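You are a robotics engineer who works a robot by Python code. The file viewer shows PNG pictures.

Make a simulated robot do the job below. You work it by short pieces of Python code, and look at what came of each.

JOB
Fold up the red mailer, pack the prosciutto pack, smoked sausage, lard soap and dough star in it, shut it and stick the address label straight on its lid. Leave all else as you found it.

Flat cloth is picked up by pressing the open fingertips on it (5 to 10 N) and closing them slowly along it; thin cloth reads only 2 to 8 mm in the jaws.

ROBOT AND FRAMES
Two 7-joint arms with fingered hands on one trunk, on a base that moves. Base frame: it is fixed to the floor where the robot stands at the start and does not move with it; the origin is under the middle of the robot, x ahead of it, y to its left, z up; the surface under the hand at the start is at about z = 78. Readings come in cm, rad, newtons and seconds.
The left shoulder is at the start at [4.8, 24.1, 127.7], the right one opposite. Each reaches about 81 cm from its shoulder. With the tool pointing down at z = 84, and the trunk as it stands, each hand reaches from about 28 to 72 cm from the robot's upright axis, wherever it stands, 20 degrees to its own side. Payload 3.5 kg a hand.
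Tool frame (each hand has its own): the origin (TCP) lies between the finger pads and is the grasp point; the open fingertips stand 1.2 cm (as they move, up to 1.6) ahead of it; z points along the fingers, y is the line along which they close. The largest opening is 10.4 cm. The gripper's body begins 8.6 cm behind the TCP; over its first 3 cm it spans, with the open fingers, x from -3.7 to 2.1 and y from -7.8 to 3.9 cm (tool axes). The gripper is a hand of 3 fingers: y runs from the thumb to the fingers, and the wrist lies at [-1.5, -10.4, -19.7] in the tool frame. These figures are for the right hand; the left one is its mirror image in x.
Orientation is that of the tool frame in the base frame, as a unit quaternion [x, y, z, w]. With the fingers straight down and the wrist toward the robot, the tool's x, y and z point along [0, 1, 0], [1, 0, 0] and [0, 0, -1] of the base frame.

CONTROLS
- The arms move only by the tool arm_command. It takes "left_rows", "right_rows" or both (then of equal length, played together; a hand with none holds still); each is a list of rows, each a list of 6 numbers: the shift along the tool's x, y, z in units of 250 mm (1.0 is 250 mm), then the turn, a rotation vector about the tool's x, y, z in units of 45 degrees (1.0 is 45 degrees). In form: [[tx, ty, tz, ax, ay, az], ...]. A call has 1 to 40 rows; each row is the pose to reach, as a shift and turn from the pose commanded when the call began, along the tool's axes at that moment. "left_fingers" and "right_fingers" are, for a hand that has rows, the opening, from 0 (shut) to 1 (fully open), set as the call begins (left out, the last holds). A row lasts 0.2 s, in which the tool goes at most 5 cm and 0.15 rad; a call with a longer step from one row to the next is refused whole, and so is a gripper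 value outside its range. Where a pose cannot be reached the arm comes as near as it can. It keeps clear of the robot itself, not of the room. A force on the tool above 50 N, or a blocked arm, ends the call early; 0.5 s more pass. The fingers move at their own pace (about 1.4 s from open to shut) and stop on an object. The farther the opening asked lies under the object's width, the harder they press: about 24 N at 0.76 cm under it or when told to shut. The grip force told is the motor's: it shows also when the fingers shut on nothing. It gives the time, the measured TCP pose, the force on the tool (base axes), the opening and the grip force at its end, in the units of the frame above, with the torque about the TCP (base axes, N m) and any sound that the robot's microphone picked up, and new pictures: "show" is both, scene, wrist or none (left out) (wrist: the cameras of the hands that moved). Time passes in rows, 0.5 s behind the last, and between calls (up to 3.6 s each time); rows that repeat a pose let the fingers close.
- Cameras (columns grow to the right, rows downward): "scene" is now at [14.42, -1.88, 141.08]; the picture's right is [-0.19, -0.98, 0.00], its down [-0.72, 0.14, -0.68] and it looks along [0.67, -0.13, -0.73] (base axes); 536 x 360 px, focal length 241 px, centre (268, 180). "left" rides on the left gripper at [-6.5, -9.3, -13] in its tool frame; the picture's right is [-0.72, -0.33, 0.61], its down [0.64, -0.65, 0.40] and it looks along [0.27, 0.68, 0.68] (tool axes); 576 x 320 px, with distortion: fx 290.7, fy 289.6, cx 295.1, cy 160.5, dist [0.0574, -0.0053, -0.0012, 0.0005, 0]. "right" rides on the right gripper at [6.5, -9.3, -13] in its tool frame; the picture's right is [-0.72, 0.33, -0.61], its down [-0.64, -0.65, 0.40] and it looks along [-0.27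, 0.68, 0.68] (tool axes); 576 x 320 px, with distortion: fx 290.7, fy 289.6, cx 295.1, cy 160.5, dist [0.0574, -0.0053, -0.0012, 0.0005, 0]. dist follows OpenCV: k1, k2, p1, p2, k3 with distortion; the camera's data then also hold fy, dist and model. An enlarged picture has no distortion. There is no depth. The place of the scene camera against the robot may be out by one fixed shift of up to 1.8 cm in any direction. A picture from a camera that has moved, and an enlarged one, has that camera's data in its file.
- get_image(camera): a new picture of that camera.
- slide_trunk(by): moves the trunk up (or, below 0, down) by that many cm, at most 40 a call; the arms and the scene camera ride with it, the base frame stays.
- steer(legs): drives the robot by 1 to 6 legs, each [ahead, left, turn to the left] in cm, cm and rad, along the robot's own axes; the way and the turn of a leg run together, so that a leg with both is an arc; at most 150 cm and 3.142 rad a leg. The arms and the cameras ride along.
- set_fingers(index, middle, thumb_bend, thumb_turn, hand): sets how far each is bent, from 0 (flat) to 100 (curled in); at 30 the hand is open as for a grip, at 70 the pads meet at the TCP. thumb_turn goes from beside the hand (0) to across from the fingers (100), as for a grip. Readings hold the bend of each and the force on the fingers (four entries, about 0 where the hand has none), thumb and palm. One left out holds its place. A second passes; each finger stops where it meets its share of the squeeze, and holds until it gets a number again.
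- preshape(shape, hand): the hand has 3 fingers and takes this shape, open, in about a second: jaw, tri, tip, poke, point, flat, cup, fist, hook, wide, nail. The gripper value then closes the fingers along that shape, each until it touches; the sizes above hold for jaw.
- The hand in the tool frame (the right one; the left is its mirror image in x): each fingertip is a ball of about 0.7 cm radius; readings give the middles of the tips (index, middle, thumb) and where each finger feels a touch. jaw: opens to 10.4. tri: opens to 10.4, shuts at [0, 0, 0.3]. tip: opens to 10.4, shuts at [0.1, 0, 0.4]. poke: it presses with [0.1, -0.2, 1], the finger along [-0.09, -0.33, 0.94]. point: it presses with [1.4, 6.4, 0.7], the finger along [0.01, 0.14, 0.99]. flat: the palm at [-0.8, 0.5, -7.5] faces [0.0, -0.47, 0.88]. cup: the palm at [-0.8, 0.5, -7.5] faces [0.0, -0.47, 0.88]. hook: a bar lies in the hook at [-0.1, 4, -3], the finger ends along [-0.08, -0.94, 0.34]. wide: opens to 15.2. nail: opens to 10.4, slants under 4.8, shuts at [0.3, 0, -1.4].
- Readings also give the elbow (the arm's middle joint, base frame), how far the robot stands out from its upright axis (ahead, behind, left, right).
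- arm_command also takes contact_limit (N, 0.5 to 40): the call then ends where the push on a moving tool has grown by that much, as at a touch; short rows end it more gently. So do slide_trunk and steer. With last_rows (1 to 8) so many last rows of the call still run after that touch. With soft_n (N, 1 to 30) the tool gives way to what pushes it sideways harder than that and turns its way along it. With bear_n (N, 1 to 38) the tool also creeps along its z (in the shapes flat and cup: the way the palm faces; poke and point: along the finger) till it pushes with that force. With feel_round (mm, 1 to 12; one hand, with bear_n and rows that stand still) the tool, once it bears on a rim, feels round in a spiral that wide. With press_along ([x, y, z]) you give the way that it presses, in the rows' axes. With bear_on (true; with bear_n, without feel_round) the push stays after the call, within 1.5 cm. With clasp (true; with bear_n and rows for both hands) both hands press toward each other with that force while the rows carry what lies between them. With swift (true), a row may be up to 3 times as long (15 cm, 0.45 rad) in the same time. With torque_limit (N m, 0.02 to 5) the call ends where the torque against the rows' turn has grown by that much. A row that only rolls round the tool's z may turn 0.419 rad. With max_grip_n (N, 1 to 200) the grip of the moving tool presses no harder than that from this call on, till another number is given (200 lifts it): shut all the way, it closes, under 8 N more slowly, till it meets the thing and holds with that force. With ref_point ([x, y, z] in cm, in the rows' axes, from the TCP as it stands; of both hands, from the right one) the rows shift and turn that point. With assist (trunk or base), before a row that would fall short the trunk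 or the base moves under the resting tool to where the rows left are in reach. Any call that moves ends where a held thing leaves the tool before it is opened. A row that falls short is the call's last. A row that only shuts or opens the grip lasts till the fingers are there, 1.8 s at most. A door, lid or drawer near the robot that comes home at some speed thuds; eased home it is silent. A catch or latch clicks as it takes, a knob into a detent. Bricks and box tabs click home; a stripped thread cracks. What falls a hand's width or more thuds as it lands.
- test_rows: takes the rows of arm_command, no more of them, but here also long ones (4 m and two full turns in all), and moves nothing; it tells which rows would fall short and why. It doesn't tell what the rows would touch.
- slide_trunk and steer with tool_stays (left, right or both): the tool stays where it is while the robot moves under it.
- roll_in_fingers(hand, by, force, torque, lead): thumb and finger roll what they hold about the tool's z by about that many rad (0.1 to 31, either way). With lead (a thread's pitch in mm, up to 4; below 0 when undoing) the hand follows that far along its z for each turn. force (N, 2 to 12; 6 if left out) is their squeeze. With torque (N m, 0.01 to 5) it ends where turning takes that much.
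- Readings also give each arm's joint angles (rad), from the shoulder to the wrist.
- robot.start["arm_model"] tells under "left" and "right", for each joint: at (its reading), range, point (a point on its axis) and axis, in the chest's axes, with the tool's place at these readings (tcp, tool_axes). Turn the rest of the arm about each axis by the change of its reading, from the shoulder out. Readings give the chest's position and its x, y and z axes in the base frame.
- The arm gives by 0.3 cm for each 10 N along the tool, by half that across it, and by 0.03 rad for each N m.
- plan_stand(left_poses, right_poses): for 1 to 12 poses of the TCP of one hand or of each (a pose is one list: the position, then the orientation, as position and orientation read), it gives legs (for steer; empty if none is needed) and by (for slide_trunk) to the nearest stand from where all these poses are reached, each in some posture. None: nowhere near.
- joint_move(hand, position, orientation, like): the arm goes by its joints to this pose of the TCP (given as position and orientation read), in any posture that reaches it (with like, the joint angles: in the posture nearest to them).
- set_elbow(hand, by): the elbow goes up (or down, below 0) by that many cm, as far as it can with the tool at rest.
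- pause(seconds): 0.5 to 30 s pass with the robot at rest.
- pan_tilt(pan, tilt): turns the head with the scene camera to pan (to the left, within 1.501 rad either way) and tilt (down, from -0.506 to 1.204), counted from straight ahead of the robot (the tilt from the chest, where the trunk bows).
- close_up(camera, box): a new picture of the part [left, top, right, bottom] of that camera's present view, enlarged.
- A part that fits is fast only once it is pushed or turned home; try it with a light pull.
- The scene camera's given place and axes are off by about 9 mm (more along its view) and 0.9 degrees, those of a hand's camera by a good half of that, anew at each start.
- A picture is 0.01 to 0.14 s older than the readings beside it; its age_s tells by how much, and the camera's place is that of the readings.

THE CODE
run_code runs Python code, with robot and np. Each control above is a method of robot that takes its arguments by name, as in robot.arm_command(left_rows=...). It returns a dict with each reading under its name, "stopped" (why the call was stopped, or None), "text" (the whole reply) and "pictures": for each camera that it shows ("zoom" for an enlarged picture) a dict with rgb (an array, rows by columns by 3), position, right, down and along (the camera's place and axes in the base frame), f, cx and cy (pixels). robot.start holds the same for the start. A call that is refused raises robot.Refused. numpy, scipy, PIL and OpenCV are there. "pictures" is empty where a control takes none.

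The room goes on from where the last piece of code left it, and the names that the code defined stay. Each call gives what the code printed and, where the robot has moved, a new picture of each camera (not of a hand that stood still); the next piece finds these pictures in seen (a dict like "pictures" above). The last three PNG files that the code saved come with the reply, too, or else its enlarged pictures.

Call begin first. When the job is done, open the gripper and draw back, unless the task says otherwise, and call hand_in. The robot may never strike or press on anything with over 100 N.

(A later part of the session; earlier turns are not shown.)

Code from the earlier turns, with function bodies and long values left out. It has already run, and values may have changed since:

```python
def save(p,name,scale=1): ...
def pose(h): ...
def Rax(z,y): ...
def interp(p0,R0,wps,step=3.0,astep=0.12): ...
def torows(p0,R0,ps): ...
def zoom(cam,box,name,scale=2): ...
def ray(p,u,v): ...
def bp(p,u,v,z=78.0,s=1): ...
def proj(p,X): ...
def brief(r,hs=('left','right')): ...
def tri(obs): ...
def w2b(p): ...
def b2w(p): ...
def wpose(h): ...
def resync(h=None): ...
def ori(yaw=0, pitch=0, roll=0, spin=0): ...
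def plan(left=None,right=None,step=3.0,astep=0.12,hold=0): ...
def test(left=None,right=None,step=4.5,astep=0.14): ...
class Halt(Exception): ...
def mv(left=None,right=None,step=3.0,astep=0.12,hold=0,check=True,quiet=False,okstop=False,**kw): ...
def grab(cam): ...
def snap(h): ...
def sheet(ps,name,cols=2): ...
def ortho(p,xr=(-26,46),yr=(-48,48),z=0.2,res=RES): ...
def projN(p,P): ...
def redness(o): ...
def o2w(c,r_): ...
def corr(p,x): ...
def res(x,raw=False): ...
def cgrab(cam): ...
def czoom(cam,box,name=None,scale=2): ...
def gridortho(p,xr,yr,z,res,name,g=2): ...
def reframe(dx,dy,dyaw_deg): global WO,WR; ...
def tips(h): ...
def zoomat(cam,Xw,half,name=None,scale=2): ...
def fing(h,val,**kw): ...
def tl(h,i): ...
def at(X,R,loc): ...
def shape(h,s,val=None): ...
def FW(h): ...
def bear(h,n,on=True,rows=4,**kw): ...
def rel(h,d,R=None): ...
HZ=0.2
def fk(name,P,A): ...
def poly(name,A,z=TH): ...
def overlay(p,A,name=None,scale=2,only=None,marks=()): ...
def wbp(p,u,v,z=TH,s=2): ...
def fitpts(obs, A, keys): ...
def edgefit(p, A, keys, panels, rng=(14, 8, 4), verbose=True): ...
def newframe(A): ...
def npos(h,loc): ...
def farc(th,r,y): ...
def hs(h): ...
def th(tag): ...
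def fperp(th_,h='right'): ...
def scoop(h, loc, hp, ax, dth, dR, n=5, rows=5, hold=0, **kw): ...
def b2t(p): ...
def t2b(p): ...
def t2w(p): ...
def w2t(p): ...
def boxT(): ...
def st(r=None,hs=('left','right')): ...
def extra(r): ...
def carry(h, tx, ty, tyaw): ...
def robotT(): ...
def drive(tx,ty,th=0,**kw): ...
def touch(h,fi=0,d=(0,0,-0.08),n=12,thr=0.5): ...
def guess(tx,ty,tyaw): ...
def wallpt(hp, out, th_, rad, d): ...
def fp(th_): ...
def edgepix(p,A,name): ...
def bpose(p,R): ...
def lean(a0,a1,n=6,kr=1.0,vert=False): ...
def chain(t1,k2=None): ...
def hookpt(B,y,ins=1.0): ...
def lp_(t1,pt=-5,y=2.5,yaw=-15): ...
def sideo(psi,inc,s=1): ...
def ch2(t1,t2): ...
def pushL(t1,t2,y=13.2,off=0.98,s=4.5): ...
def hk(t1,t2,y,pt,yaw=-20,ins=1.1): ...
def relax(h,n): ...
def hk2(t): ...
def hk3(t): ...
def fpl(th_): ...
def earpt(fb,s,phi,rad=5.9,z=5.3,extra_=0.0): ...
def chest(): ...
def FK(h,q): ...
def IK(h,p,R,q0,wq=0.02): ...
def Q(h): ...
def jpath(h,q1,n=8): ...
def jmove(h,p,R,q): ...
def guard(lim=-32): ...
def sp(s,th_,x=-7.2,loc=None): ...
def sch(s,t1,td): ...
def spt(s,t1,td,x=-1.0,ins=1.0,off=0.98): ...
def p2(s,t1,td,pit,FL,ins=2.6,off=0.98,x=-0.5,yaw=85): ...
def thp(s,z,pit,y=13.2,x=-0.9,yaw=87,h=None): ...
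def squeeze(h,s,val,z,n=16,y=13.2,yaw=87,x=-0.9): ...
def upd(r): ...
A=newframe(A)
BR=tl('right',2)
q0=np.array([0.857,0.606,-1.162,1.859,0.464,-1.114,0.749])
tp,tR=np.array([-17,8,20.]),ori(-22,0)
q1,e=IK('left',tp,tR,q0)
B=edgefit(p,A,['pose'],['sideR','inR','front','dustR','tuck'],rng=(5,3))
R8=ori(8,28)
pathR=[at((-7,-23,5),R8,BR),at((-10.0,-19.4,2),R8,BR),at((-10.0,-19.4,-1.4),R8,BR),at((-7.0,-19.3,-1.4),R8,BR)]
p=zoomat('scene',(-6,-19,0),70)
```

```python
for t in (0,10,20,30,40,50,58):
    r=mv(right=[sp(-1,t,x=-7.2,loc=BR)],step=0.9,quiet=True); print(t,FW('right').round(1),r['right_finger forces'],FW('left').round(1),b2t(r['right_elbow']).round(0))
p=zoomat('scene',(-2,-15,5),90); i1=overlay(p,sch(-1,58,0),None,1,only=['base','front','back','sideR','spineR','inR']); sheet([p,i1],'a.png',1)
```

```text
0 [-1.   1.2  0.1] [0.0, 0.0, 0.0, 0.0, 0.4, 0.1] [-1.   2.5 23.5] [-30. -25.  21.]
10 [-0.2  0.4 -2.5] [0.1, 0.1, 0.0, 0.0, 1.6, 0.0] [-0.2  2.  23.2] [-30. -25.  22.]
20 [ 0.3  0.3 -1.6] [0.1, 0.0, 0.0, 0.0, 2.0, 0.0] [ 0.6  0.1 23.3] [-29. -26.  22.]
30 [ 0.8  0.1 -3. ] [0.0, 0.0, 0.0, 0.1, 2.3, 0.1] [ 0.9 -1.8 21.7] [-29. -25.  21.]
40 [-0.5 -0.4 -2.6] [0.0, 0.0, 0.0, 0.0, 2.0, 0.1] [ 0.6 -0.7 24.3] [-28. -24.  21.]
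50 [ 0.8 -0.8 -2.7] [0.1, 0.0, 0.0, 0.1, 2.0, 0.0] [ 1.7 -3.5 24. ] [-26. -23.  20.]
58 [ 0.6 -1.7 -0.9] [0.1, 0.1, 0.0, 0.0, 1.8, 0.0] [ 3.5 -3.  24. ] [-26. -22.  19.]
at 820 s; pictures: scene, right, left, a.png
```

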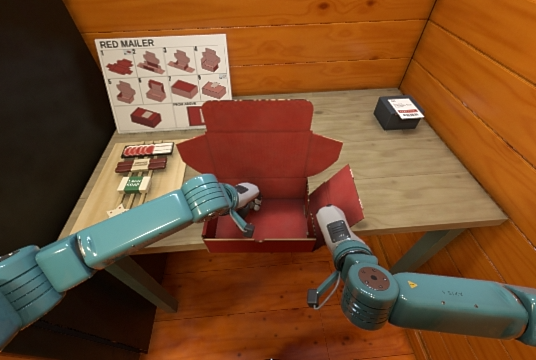

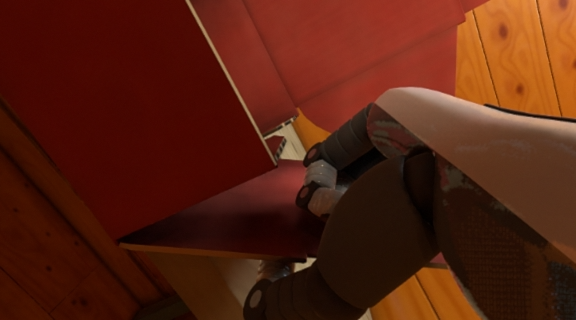

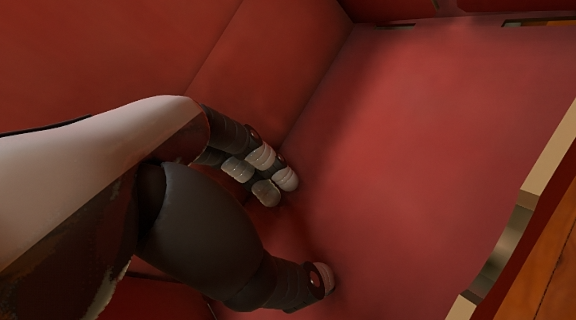

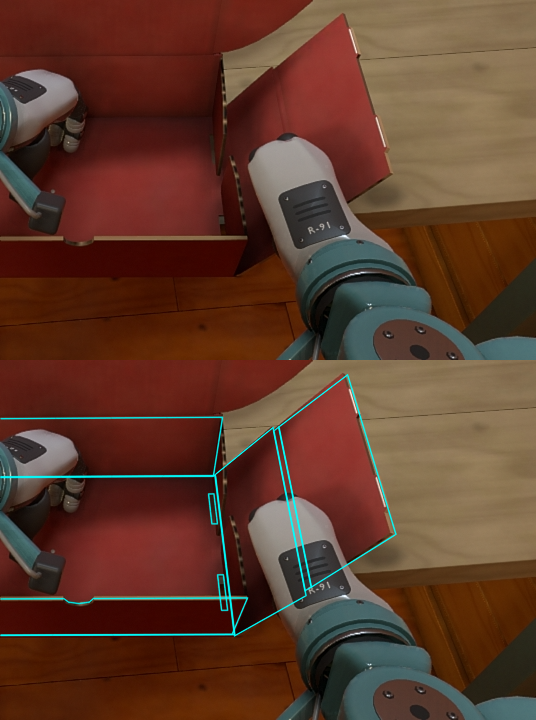

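```python
mv(right=[sp(-1,t,x=-7.2,loc=BR) for t in (45,30,17)],step=1.5,quiet=True)
X=wallpt([-10.5,-12.25,HZ],[0,-1,0],17,7.1,0.98)
mv(right=[at(X,R8,BR)],quiet=True)
p=cgrab('scene'); B=edgefit(p,sch(-1,23,0),['sideR'],['inR','sideR'],rng=(6,3))
way=[at((-10.5,-25,3.5),ori(25,28),BR),at((-10,-31,5.5),ori(45,28),BR),at((-6,-32,6.3),ori(60,28),BR),at((-1,-31,6.0),ori(70,28),BR)]
print(test(right=way))
for w in way:
    r=mv(right=[w],quiet=True); e=b2t(r['right_elbow']); print(e.round(0),Q('right'))
    if e[1]<-35: break
```

```text
{'sideR': 23.26} n 44 med 0.02
every row is in reach
[-33. -31.  31.] [ 0.41  1.32 -1.26  2.27 -0.8  -0.7   1.81]
[-34. -33.  38.] [ 0.41  1.54 -1.16  2.09 -1.96 -0.29  2.98]
right hand would fall short: row 1, 2 (row 1: joint 7 at its end (1 is at the shoulder); short by 1.6 cm and 0.122 rad; another posture of the arm reaches the last pose; with assist the robot looks for a place from which the rows are in reach)
Traceback (most recent call last):
  File "code120", line 8, in <module>
    r=mv(right=[w],quiet=True); e=b2t(r['right_elbow']); print(e.round(0),Q('right'))
  File "code12", line 49, in mv
    if not t.startswith('every row is in reach'): print(t); raise Halt('not in reach')
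                                                            ^^^^^^^^^^^^^^^^^^^^^^^^^^
Halt: not in reach
at 826 s; pictures: scene, right, left
```

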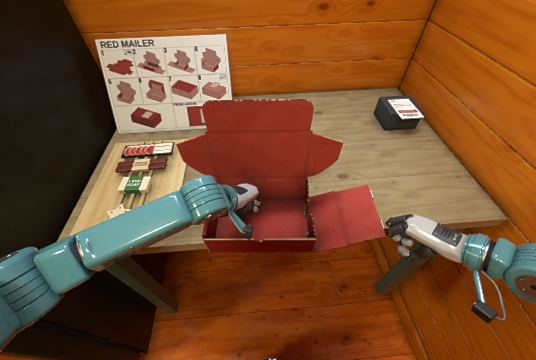

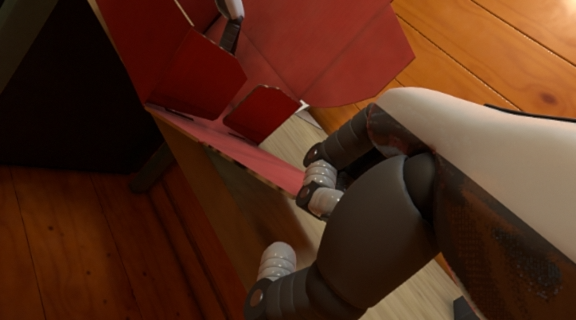

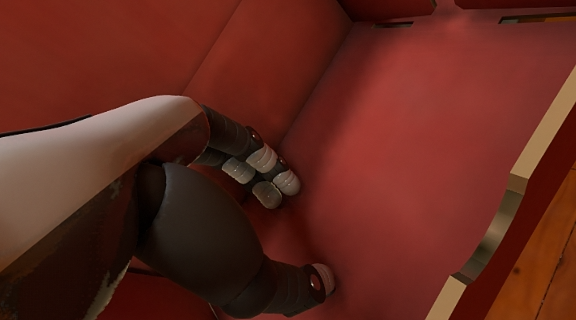

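```python
A.update(sch(-1,23.3,0))
tp,tR=at((-6,-36,13),ori(55,24),BR)
for q0 in ([0.6,1.4,-1.2,2.0,0.9,0.3,0.0],[0.9,1.2,-1.5,1.9,0.3,0.3,0.8],[0.5,1.2,-0.8,2.0,1.3,0.5,-0.3]):
    q1,e=IK('right',tp,tR,np.array(q0)); print(q1.round(2),round(e,3)); jpath('right',q1,6)
```

```text
[-0.32  1.91 -0.35  1.96  0.63  0.51  0.65] 0.0
tcp [ -8. -29.   6.] cam [-22. -34.  13.] wr [-20. -43.  18.] elbT [-35. -33.  38.]
tcp [ -8. -34.   4.] cam [-22. -37.  13.] wr [-19. -45.  19.] elbT [-35. -33.  40.]
tcp [ -9. -38.   3.] cam [-22. -40.  14.] wr [-19. -47.  21.] elbT [-35. -33.  41.]
tcp [-10. -39.   3.] cam [-22. -41.  16.] wr [-18. -48.  22.] elbT [-34. -33.  43.]
tcp [-10. -38.   5.] cam [-21. -42.  18.] wr [-16. -49.  24.] elbT [-33. -33.  45.]
tcp [ -8. -36.   9.] cam [-20. -42.  20.] wr [-15. -49.  25.] elbT [-32. -32.  47.]
tcp [ -4. -33.  13.] cam [-17. -41.  21.] wr [-13. -49.  27.] elbT [-30. -32.  48.]
[ 0.87  1.65 -1.28  1.95 -0.25  0.44  1.4 ] 0.0
tcp [ -8. -29.   6.] cam [-22. -34.  13.] wr [-20. -43.  18.] elbT [-35. -33.  38.]
tcp [ -6. -32.   5.] cam [-21. -36.  13.] wr [-18. -44.  19.] elbT [-35. -33.  38.]
tcp [ -5. -34.   5.] cam [-20. -37.  14.] wr [-17. -45.  21.] elbT [-35. -33.  39.]
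tcp [ -5. -35.   5.] cam [-19. -38.  15.] wr [-16. -46.  22.] elbT [-35. -33.  40.]
tcp [ -5. -35.   7.] cam [-19. -39.  17.] wr [-15. -47.  23.] elbT [-35. -33.  40.]
tcp [ -5. -34.   9.] cam [-18. -40.  19.] wr [-14. -48.  25.] elbT [-35. -33.  41.]
tcp [ -4. -33.  13.] cam [-17. -41.  21.] wr [-13. -49.  27.] elbT [-36. -33.  41.]
[-0.43  2.04 -0.34  1.96  0.89  0.62  0.45] 0.0
tcp [ -8. -29.   6.] cam [-22. -34.  13.] wr [-20. -43.  18.] elbT [-35. -33.  38.]
tcp [ -8. -35.   3.] cam [-22. -38.  13.] wr [-20. -45.  19.] elbT [-35. -33.  40.]
tcp [-11. -39.   2.] cam [-23. -41.  14.] wr [-19. -48.  21.] elbT [-35. -33.  43.]
tcp [-13. -40.   3.] cam [-23. -43.  16.] wr [-18. -49.  23.] elbT [-34. -33.  45.]
tcp [-12. -39.   5.] cam [-23. -43.  19.] wr [-17. -50.  24.] elbT [-32. -32.  47.]
tcp [-10. -36.   9.] cam [-21. -43.  20.] wr [-15. -50.  26.] elbT [-30. -31.  49.]
tcp [ -4. -33.  13.] cam [-17. -41.  21.] wr [-13. -49.  27.] elbT [-27. -30.  50.]
at 826 s; pictures: none, as the robot has not moved
```

```python
q1,e=IK('right',tp,tR,np.array([0.9,1.2,-1.5,1.9,0.3,0.3,0.8])); jmove('right',tp,tR,q1)
R78=ori(78,28)
way=[at((-1,-33,7.5),R78,BR),at((-1,-30.5,5.9),R78,BR),at(spt(-1,20,0),R78,BR)]
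fold=[at(spt(-1,t1,td),ori(78,pt),BR) for t1,td,pt in [(24,0,28),(35,2,28),(46,5,28),(57,8,28),(68,12,28),(79,16,28),(90,20,28),(90,40,26),(90,60,22),(90,80,18),(90,100,14)]]
print(test(right=way+fold))
mv(right=way[:2]); mv(right=way[2:],step=1.0)
p=zoomat('scene',(-2,-24,5),90); save(p,'a.png',2); print(tips('right').round(1),Q('right'))
```

```text
t 828.2 stopped: None
  r [ -4.07 -33.31  12.93] dp [0. 0. 0.] da 0.0 F [-0.3  0.7 -0.3] w 2.39 ff [0.0, 0.1, 0.1, 0.1, 0.0, 0.0] elbT [-35. -34.  41.]
[ 0.75  1.65 -1.17  1.96 -0.22  0.43  1.37]
every row is in reach
t 829.7 stopped: None
  r [ -0.48 -27.25   5.87] dp [-0.12  0.03 -0.11] da 0.4 F [-0.2  0.9  0.6] w 2.39 ff [0.1, 0.0, 0.1, 0.0, 0.0, 0.0] elbT [-26. -30.  31.]
t 830.9 stopped: None
  r [ -0.6  -24.1    4.66] dp [-0.24  0.09 -0.15] da 0.4 F [ 0.9 -0.7 -0.4] w 2.39 ff [0.1, 0.1, 0.0, 0.0, 0.1, 0.0] elbT [-25. -29.  30.]
[[ -1.7 -27.3   8.5]
 [ -0.2 -26.8   8.6]
 [ -1.3 -27.3   4.6]] [ 0.89  1.14 -1.26  1.51 -0.49  0.8   1.35]
at 831 s; pictures: scene, right, a.png
```

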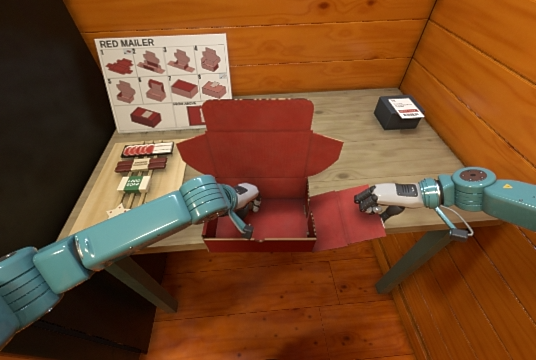

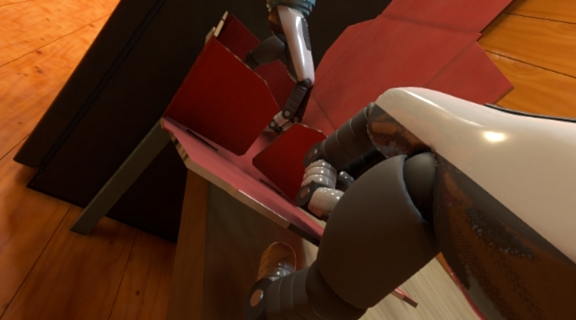

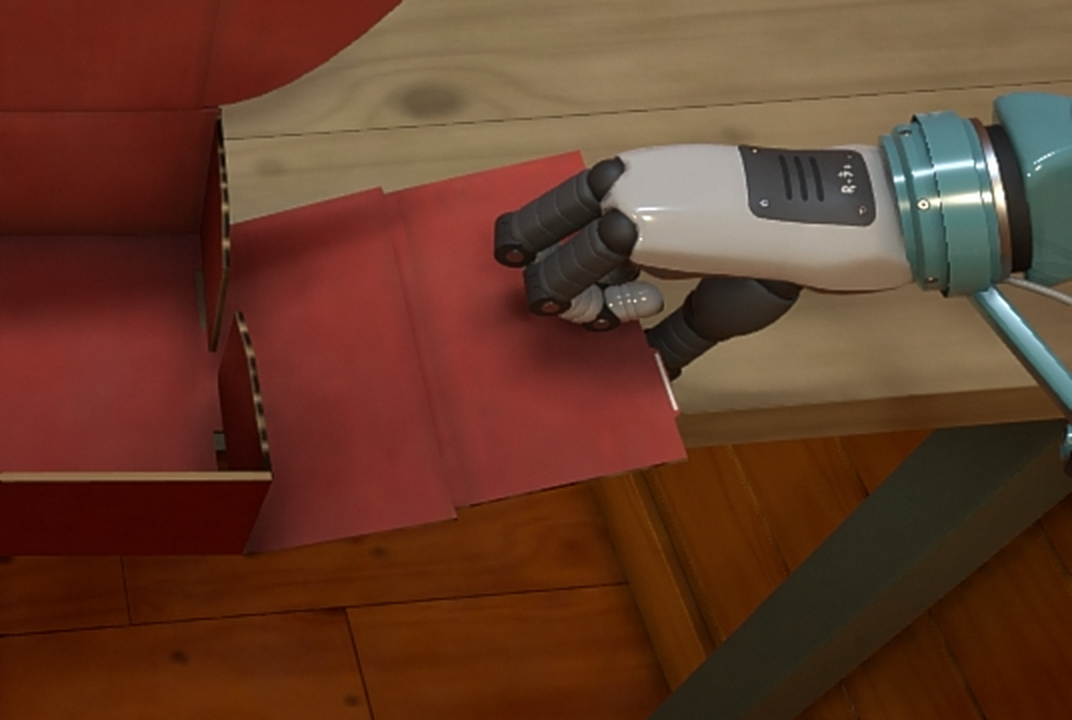

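```python
mv(left=[((1.1,3.3,3.2),ori(-25,0)),((0.9,6.3,3.2),ori(-25,0)),((0.9,6.3,2.2),ori(-25,0))],quiet=True,check=False); r=bear('left',24,rows=5)
for w in fold[:7]:
    r=mv(right=[w],step=1.2,quiet=True); print(tips('right')[2].round(1),FW('right').round(1),r['right_finger forces'],FW('left').round(1))
p=zoomat('scene',(0,-11,7),90); i1=overlay(p,sch(-1,90,20),None,1,only=['base','front','back','sideR','spineR','inR']); sheet([p,i1],'a.png',1)
```

```text
t 833.7 stopped: None
  l [0.87 6.34 1.54] dp [-0.05  0.05  0.75] da 0.4 F [-3.1  3.6 24.9] w 5.17 ff [6.2, 3.0, 0.0, 0.1, 15.9, 0.1] elbT [-16.  57.  21.]
[ -1.2 -27.    5.8] [0.1 0.4 0.3] [0.1, 0.0, 0.0, 0.0, 0.0, 0.0] [-2.8  2.5 24.2]
[ -1.3 -25.6   8.8] [ 0.9 -0.2  0.1] [0.0, 0.1, 0.0, 0.0, 0.3, 0.0] [-2.3  2.7 23.4]
[ -1.  -23.4  11.3] [-0.2 -1.  -0.7] [0.0, 0.0, 0.0, 0.1, 0.4, 0.1] [-1.9  3.2 23.9]
[ -1.2 -20.8  13.5] [ 0.8 -0.6 -0.5] [0.0, 0.0, 0.0, 0.1, 0.7, 0.0] [-4.1  4.3 26.4]
[ -1.1 -17.6  15.2] [-0.5 -1.  -0.5] [0.0, 0.0, 0.2, 0.1, 0.7, 0.0] [-3.2  3.5 23.8]
[ -1.1 -14.1  16. ] [ 0.1 -0.6  0.4] [0.0, 0.0, 0.0, 0.0, 0.7, 0.0] [-2.6  3.7 24. ]
[ -1.1 -10.5  16. ] [ 0.4 -0.1  0.3] [0.0, 0.1, 0.1, 0.0, 1.2, 0.0] [-0.7  1.8 23.3]
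at 841 s; pictures: scene, right, left, a.png
```

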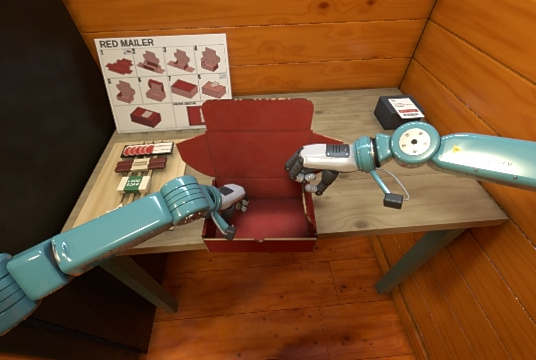

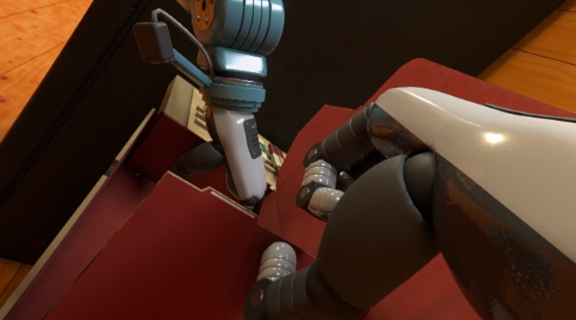

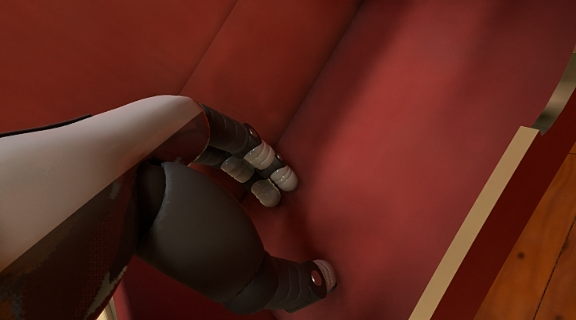

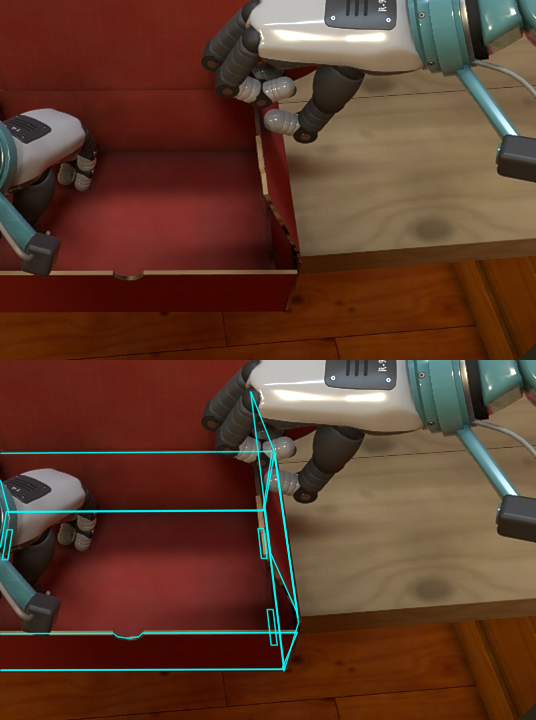

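```python
for w in fold[7:]:
    r=mv(right=[w],step=1.2,quiet=True); print(tips('right')[2].round(1),FW('right').round(1),r['right_finger forces'],FW('left').round(1))
p=zoomat('scene',(0,-9,7),90); save(p,'a.png',1)
back=[at(spt(-1,t1,td),ori(78,pt),BR) for t1,td,pt in [(88,80,18),(84,62,22),(76,52,26),(66,48,28),(58,42,28)]]
mv(right=back,step=1.5); mv(right=[((-1,-25,17),ori(82,28))])
upd(robot.preshape(shape='wide',hand='right'))
r=upd(robot.preshape(shape='jaw',hand='right')); r=fing('right',0.6,max_grip_n=30); upd(robot.pause(seconds=1)); hs('right')
p=cgrab('right'); overlay(p,sch(-1,65,52),'b.png',2,only=['base','front','back','sideR','spineR','inR'])
```

```text
[-1.1 -8.3 15.1] [ 0.1 -1.   1. ] [0.1, 0.0, 0.1, 0.0, 1.7, 0.0] [-0.5  1.3 23.3]
[-1.2 -6.4 13.5] [ 0.7 -0.2  1. ] [0.0, 0.1, 0.0, 0.1, 1.3, 0.0] [-0.3 -1.4 23.3]
[-1.1 -5.1 11. ] [ 0.4 -0.7  0.9] [0.0, 0.0, 0.0, 0.1, 1.3, 0.0] [ 0.9 -1.6 24. ]
[-1.1 -4.8  8.6] [-1.1 -1.   2.2] [0.0, 0.0, 0.1, 0.0, 2.0, 0.0] [ 1.7 -1.9 23. ]
t 849.1 stopped: None
  r [ -0.33 -13.13  14.82] dp [ 0.03  0.08 -0.06] da 0.2 F [ 0.1 -0.5 -0.4] w 2.33 ff [0.0, 0.0, 0.1, 0.1, 0.1, 0.0] elbT [-22. -29.  34.]
t 850.6 stopped: None
  r [ -1.12 -25.13  16.81] dp [-0.12 -0.13 -0.19] da 0.6 F [ 0.6  0.8 -0.1] w 2.33 ff [0.0, 0.0, 0.1, 0.0, 0.0, 0.0] elbT [-27. -31.  36.]
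jaw [46.0, 46.0, 47.0, 99.0] [[0.6, 3.84, 0.4], [-1.16, 3.86, 0.43], [-0.02, -3.9, 0.34]] 6.12 [0.0, 0.1, 0.0, 0.1, 0.0, 0.0]
at 855 s; pictures: scene, right, a.png, b.png
```

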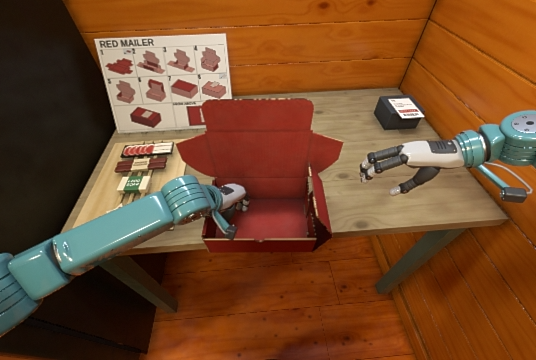

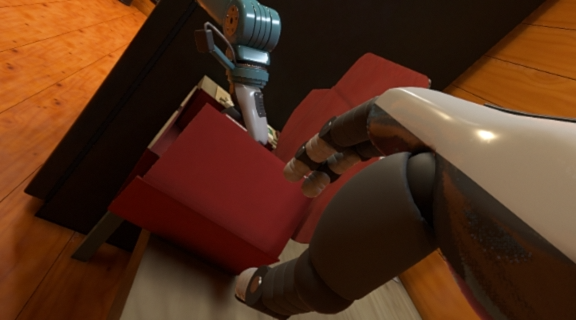

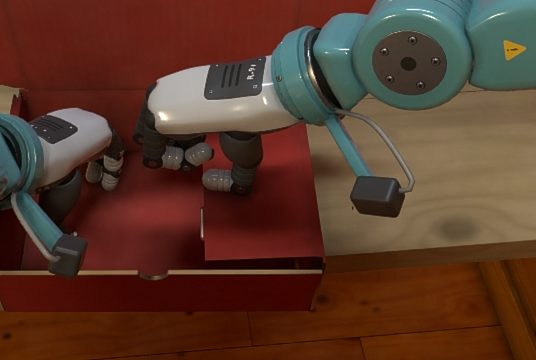

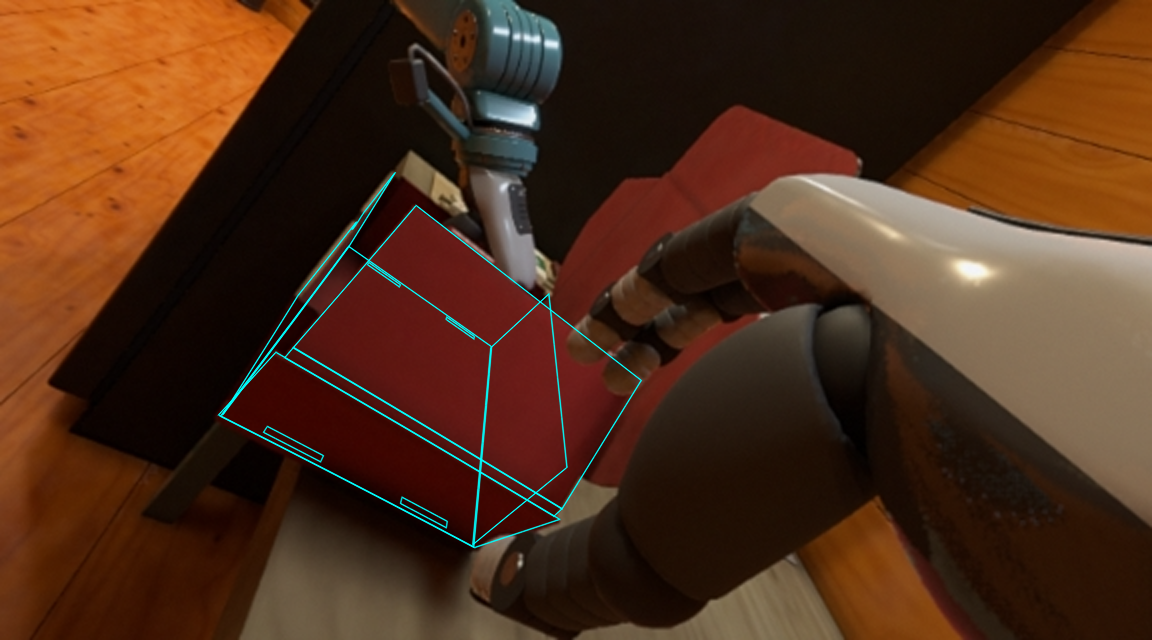

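```python
FR=(tl('right',0)+tl('right',1))/2
path=[p2(-1,65,52,28,FR,off=2.5),p2(-1,65,52,28,FR),p2(-1,78,54,28,FR),p2(-1,90,56,28,FR),p2(-1,90,70,28,FR),p2(-1,90,85,28,FR)]
print(test(right=path+[thp(-1,5,0),((-0.8,-12,3.5),ori(87,0))]))
mv(right=path[:1],quiet=True)
for w in path[1:]:
    r=mv(right=[w],step=1.0,quiet=True); print(FW('right').round(1),r['right_finger forces'],FW('left').round(1))
for z,pit in [(6.3,18),(5.8,8),(5.0,0)]:
    r=mv(right=[thp(-1,z,pit)],step=0.8,astep=0.07,quiet=True); print(FW('right').round(1),r['right_finger forces'],tips('right').round(1).tolist())
squeeze('right',-1,0.48,4.6,30)
squeeze('right',-1,0.36,4.2,30)
p=zoomat('scene',(0,-9,6),80); save(p,'a.png',2)
```

```text
every row is in reach
[-0.1  0.4 -0.3] [0.0, 0.1, 0.0, 0.0, 0.0, 0.1] [ 0.5 -0.9 23.8]
[ 0.9  1.2 -0.2] [0.1, 0.0, 0.0, 0.0, 0.1, 0.0] [ 1.3 -2.3 23.5]
[ 0.4 -0.5  1.2] [0.4, 0.0, 0.0, 0.0, 0.0, 0.0] [ 1.9 -1.8 21.8]
[ 0.5 -0.3  0.7] [0.0, 0.7, 0.0, 0.0, 0.1, 0.0] [ 1.5 -2.2 24.8]
[-0.4  0.3  0.8] [0.0, 1.0, 0.0, 0.1, 0.4, 0.1] [ 1.9 -1.6 23.3]
[-1.3 -1.6  1.7] [0.0, 1.3, 0.0, 0.0, 1.4, 0.1] [[-1.3, -5.8, 8.7], [0.6, -6.0, 8.7], [-1.1, -13.3, 6.3]]
[-0.3 -1.9  4. ] [0.0, 1.6, 0.1, 0.1, 2.2, 0.0] [[-1.1, -5.4, 6.8], [0.7, -5.6, 6.8], [-0.8, -13.3, 5.7]]
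[ 0.8 -3.5  4.2] [0.3, 1.5, 0.1, 0.0, 4.0, 0.0] [[-1.2, -5.8, 5.1], [0.5, -5.9, 5.2], [-0.9, -13.4, 5.1]]
0.48 w 4.71 [ 0.9 -1.9  1.5] [0.3, 1.1, 0.0, 0.1, 1.5, 0.0] [[-1.3, -7.2, 4.6], [0.3, -7.2, 4.8], [-1.1, -13.5, 4.7]] []
0.36 w 3.47 [ 0.4 -1.   1.6] [0.2, 0.9, 0.1, 0.0, 0.8, 0.0] [[-1.3, -8.1, 4.1], [0.4, -8.2, 4.3], [-0.9, -13.4, 4.2]] []
at 868 s; pictures: scene, right, a.png
```

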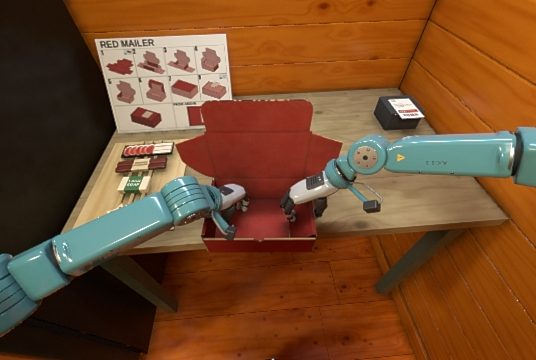

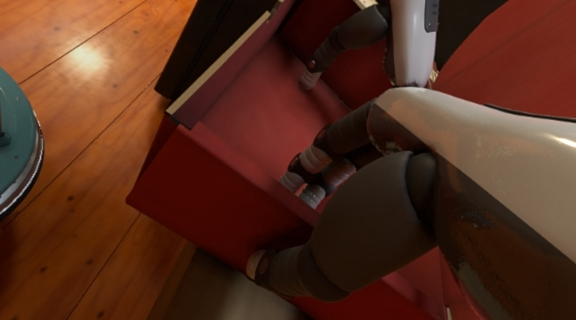

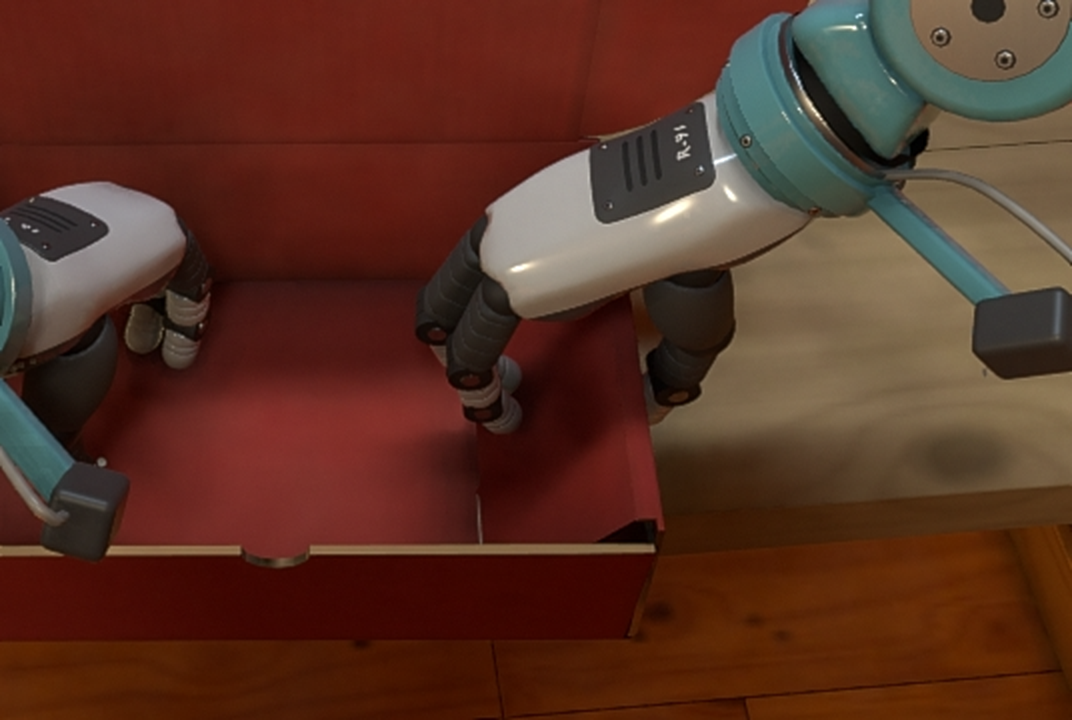

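```python
for val,z in [(0.26,3.6),(0.18,3.3),(0.11,3.3)]:
    r=squeeze('right',-1,val,z,30,y=13.4); st(r,())
r=mv(right=[(None,None)],hold=5,check=False,right_fingers=0.0,max_grip_n=22); print(tips('right').round(2))
p=zoomat('scene',(0,-9,4),70); save(p,'a.png',2)
```

```text
0.26 w 2.86 [0.1 0.9 1.7] [0.4, 0.8, 0.0, 0.0, 0.3, 0.0] [[-1.3, -9.2, 3.7], [0.4, -9.3, 3.7], [-0.8, -13.4, 3.7]] []
t 869.3 stopped: None
0.18 w 2.16 [2.2 1.9 2.1] [3.4, 2.6, 0.1, 0.0, 4.1, 0.0] [[-1.4, -9.9, 3.4], [0.2, -9.9, 3.5], [-0.9, -13.2, 3.5]] []
t 870.9 stopped: None
0.11 w 1.82 [0.9 3.9 3.2] [12.5, 6.4, 0.0, 0.1, 15.2, 0.0] [[-1.4, -10.5, 3.5], [0.3, -10.5, 3.6], [-0.9, -13.1, 3.7]] []
t 872.5 stopped: None
t 874.2 stopped: None
  r [ -0.95 -11.84   3.82] dp [-0.12  0.24  0.22] da 0.5 F [0.5 2.7 3.2] w 1.74 ff [11.0, 5.6, 0.0, 0.1, 13.8, 0.0] elbT [-14. -22.  35.]
[[ -1.39 -10.68   3.64]
 [  0.26 -10.63   3.63]
 [ -0.9  -13.13   3.67]]
at 874 s; pictures: scene, right, a.png
```

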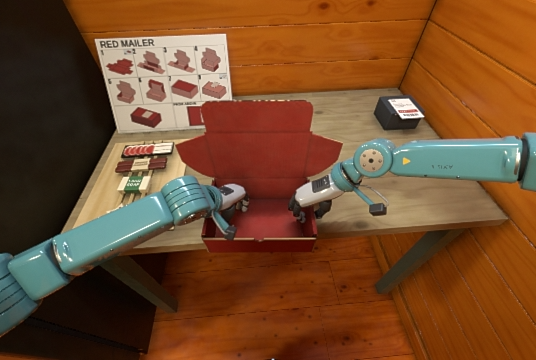

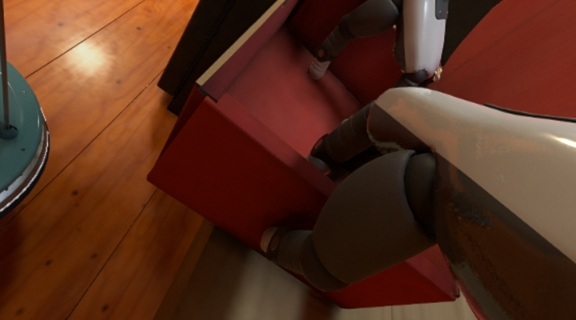

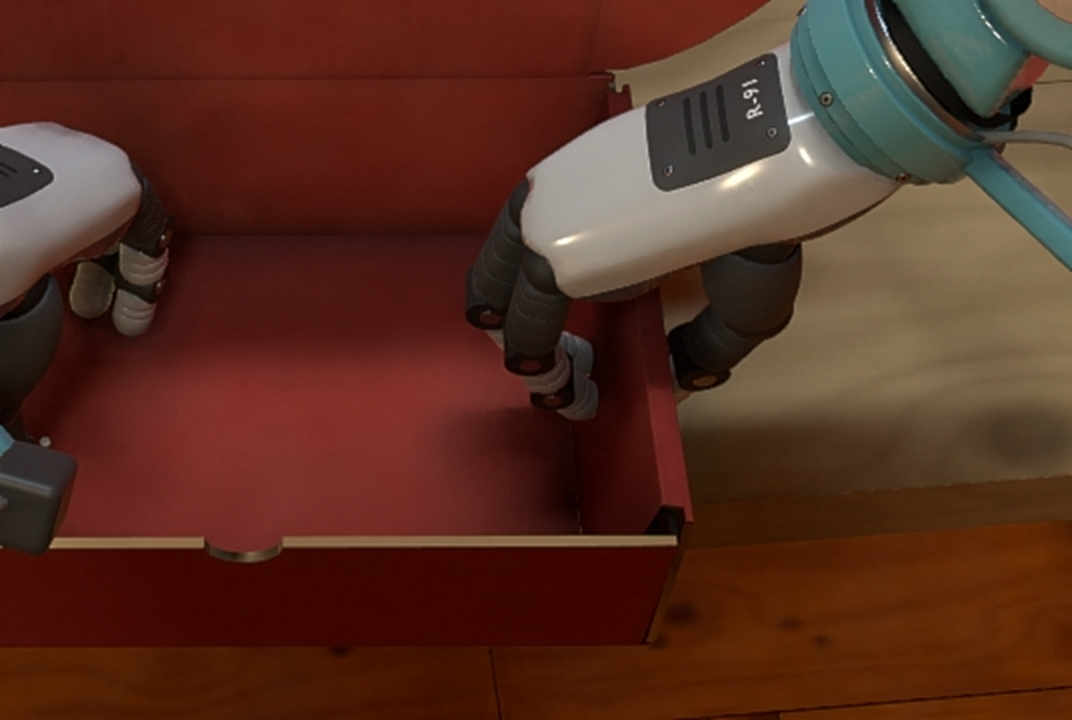

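```python
r=mv(right=[rel('right',(0,0.25,0.2))],hold=6,check=False,right_fingers=0.0,max_grip_n=200); print(tips('right').round(2)); hs('right')
p=zoomat('scene',(-3,-11.3,2),35); save(p,'a.png',2)
```

```text
t 876.0 stopped: None
  r [ -1.03 -11.92   3.8 ] dp [-0.19 -0.09 -0.  ] da 0.4 F [-0.2 -2.   0.3] w 0.85 ff [11.8, 5.4, 0.1, 0.0, 19.5, 0.0] elbT [-14. -22.  35.]
[[ -1.64 -11.25   3.6 ]
 [  0.19 -11.14   3.44]
 [ -0.98 -13.     3.56]]
jaw [71.0, 70.0, 65.0, 100.0] [[0.65, 0.64, 0.21], [-1.17, 0.84, 0.36], [-0.1, -1.07, 0.23]] 0.85 [11.8, 5.4, 0.1, 0.0, 19.5, 0.0]
at 876 s; pictures: scene, right, a.png
```

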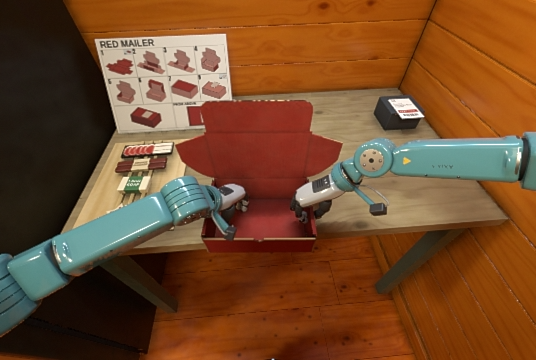

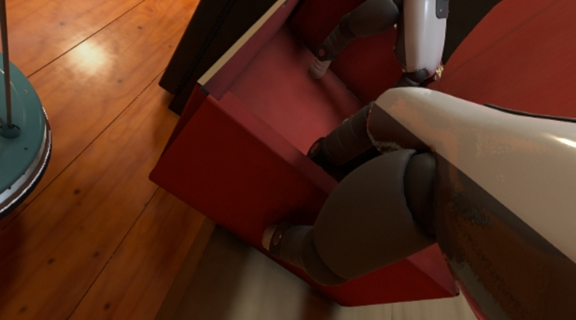

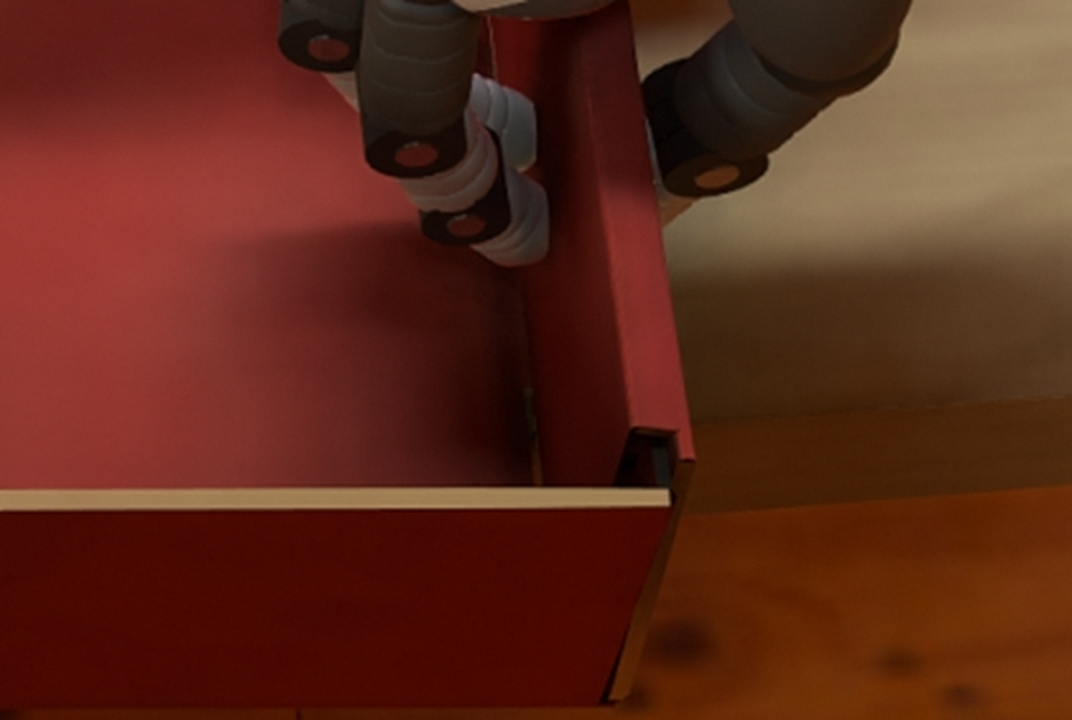

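```python
resync('right')
r=mv(right=[(None,None)],hold=3,check=False,right_fingers=0.4,max_grip_n=30,quiet=True)
mv(right=[((-0.9,-11.9,14),None),((-1,-18,18),ori(80,10))],step=2.5,quiet=True)
p=zoomat('left',(-4,-11.4,0.3),60); save(p,'b.png',2)
mv(left=[((0.9,6.3,6),ori(-25,0))],check=False,quiet=True); resync('left'); mv(left=[((0,7,14),ori(-25,0)),((-1,18,17),ori(-25,0))],quiet=True)
A.update(sch(-1,90,180))
p=zoomat('scene',(0,0,4),90); save(p,'a.png',2); st()
```

```text
t 883.0 stopped: None
  l [-0.96 18.05 17.08] dp [0.04 0.05 0.08] da 0.0 F [ 0.1  0.4 -0.1] w 5.13 ff [0.0, 0.0, 0.0, 0.0, 0.1, 0.0] elbT [-19.  67.  30.]
  r [ -0.81 -17.88  17.81] dp [ 0.19  0.12 -0.19] da 0.2 F [ 0.8 -0.1  0.5] w 4.25 ff [0.0, 0.0, 0.0, 0.0, 0.0, 0.0] elbT [-21. -29.  40.]
at 883 s; pictures: scene, right, left, b.png, a.png
```

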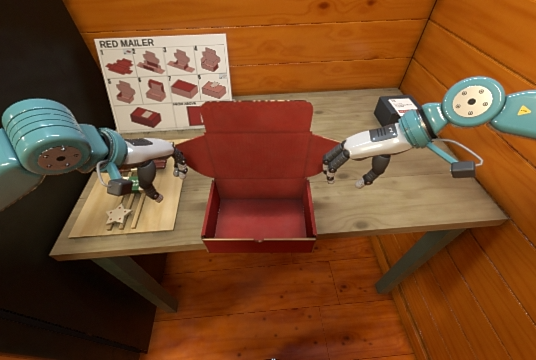

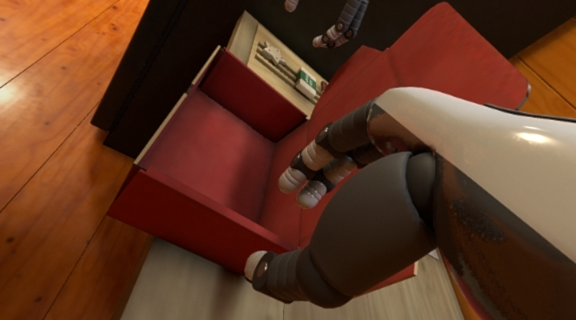

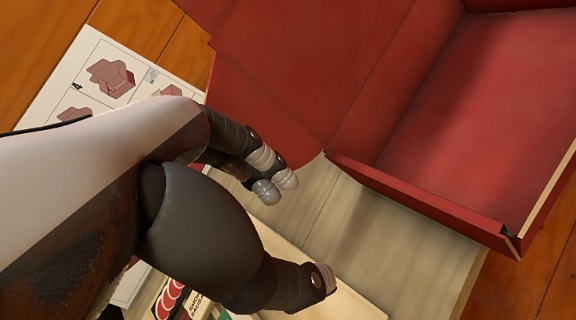

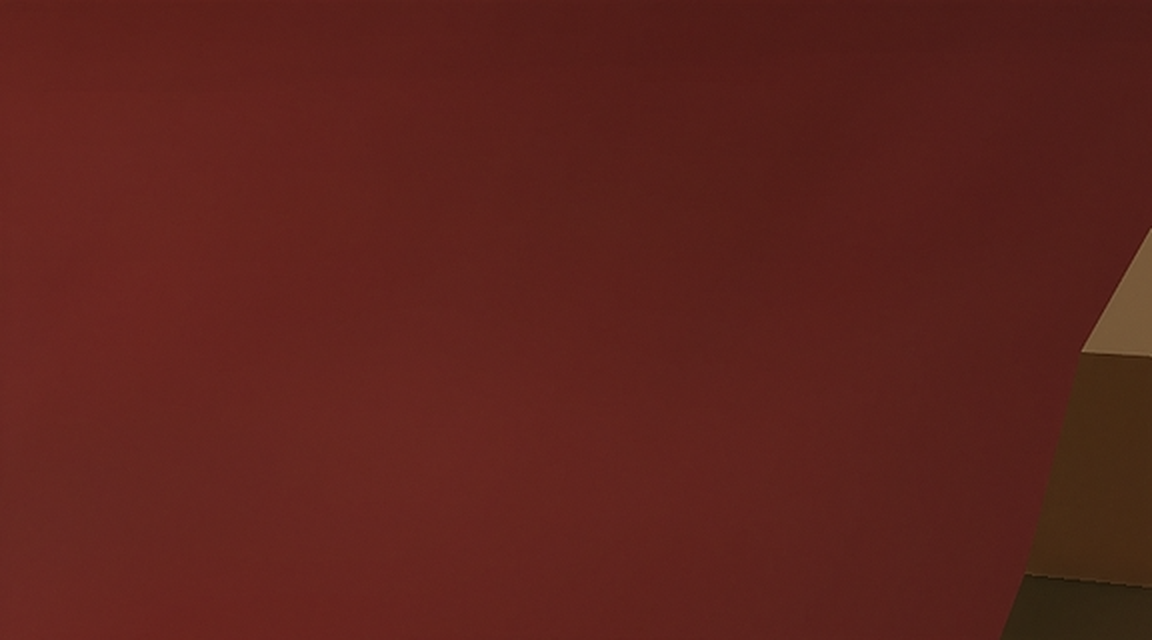

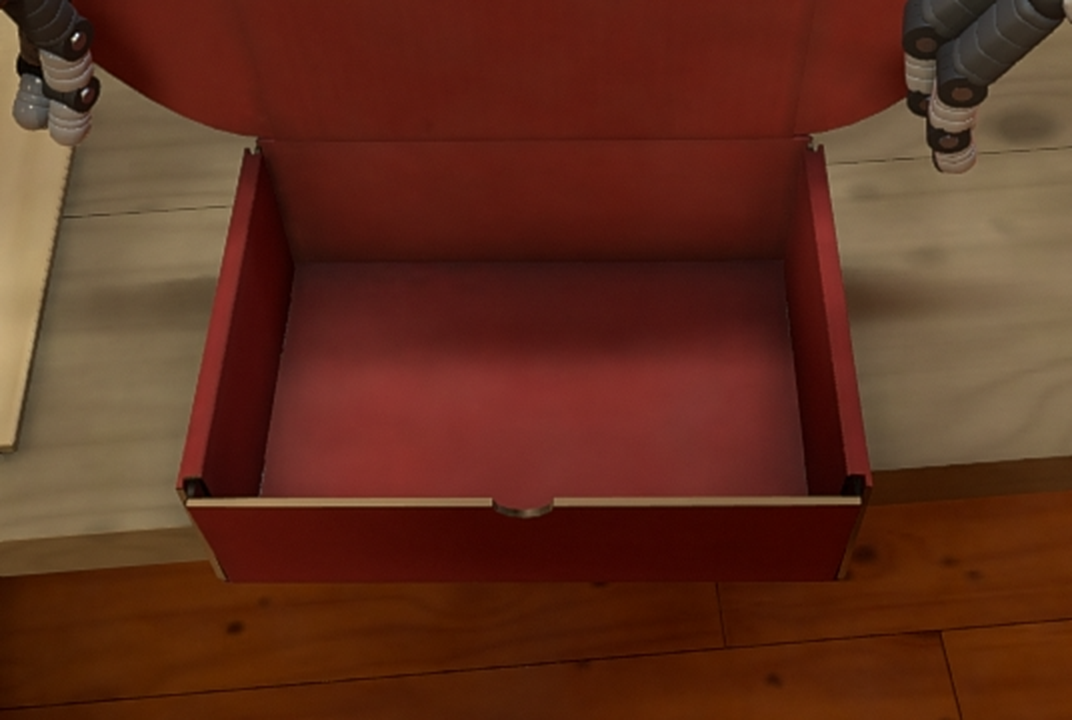

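```python
print(Q('right'),Q('left'))
mv(left=[((-2,5,17),ori(-25,0))],right=[((-3,-30,19),ori(78,10))],quiet=True)
for tp,tR in [(np.array([-3,-26,17.]),ori(25,5)),(np.array([-4,-22,15.]),ori(25,5))]:
    q1,e=IK('right',tp,tR,np.array([0.857,0.606,-1.162,1.859,0.464,-1.114,0.749])); print(q1.round(2),round(e,3)); jpath('right',q1,6)
p=zoomat('scene',t2w([24,56,2]),75); save(p,'a.png',2)
```

```text
[ 1.69  1.13 -1.72  1.91 -1.07  0.75  2.34] [ 1.07  0.86 -0.93  2.11  0.95 -1.31  0.54]
[ 0.96  1.41 -0.97  2.38  0.91 -0.96  0.75] 0.0
tcp [ -3. -30.  19.] cam [-12. -40.  30.] wr [ -4. -44.  37.] elbT [-29. -32.  40.]
tcp [  0. -23.  24.] cam [-11. -35.  30.] wr [ -5. -41.  36.] elbT [-29. -32.  40.]
tcp [  3. -20.  29.] cam [-10. -31.  31.] wr [ -7. -39.  36.] elbT [-29. -32.  39.]
tcp [  6. -21.  30.] cam [-10. -28.  32.] wr [ -8. -37.  36.] elbT [-29. -32.  38.]
tcp [  7. -23.  28.] cam [-10. -26.  32.] wr [-10. -35.  36.] elbT [-30. -32.  38.]
tcp [  4. -24.  22.] cam [-11. -25.  30.] wr [-11. -34.  36.] elbT [-30. -32.  37.]
tcp [ -3. -26.  17.] cam [-15. -25.  29.] wr [-13. -33.  36.] elbT [-30. -32.  37.]
[ 0.9   1.25 -0.98  2.42  0.74 -1.09  0.86] 0.0
tcp [ -3. -30.  19.] cam [-12. -40.  30.] wr [ -4. -44.  37.] elbT [-29. -32.  40.]
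tcp [  0. -22.  24.] cam [-11. -34.  30.] wr [ -5. -40.  36.] elbT [-29. -32.  39.]
tcp [  3. -18.  28.] cam [-10. -29.  30.] wr [ -6. -37.  35.] elbT [-28. -32.  38.]
tcp [  6. -18.  29.] cam [-10. -25.  30.] wr [ -8. -34.  34.] elbT [-28. -32.  37.]
tcp [  6. -19.  26.] cam [-10. -22.  30.] wr [-10. -32.  34.] elbT [-27. -31.  36.]
tcp [  3. -20.  21.] cam [-12. -21.  29.] wr [-12. -30.  34.] elbT [-27. -31.  35.]
tcp [ -4. -22.  15.] cam [-16. -21.  27.] wr [-14. -29.  34.] elbT [-27. -31.  33.]
at 885 s; pictures: scene, right, left, a.png
```

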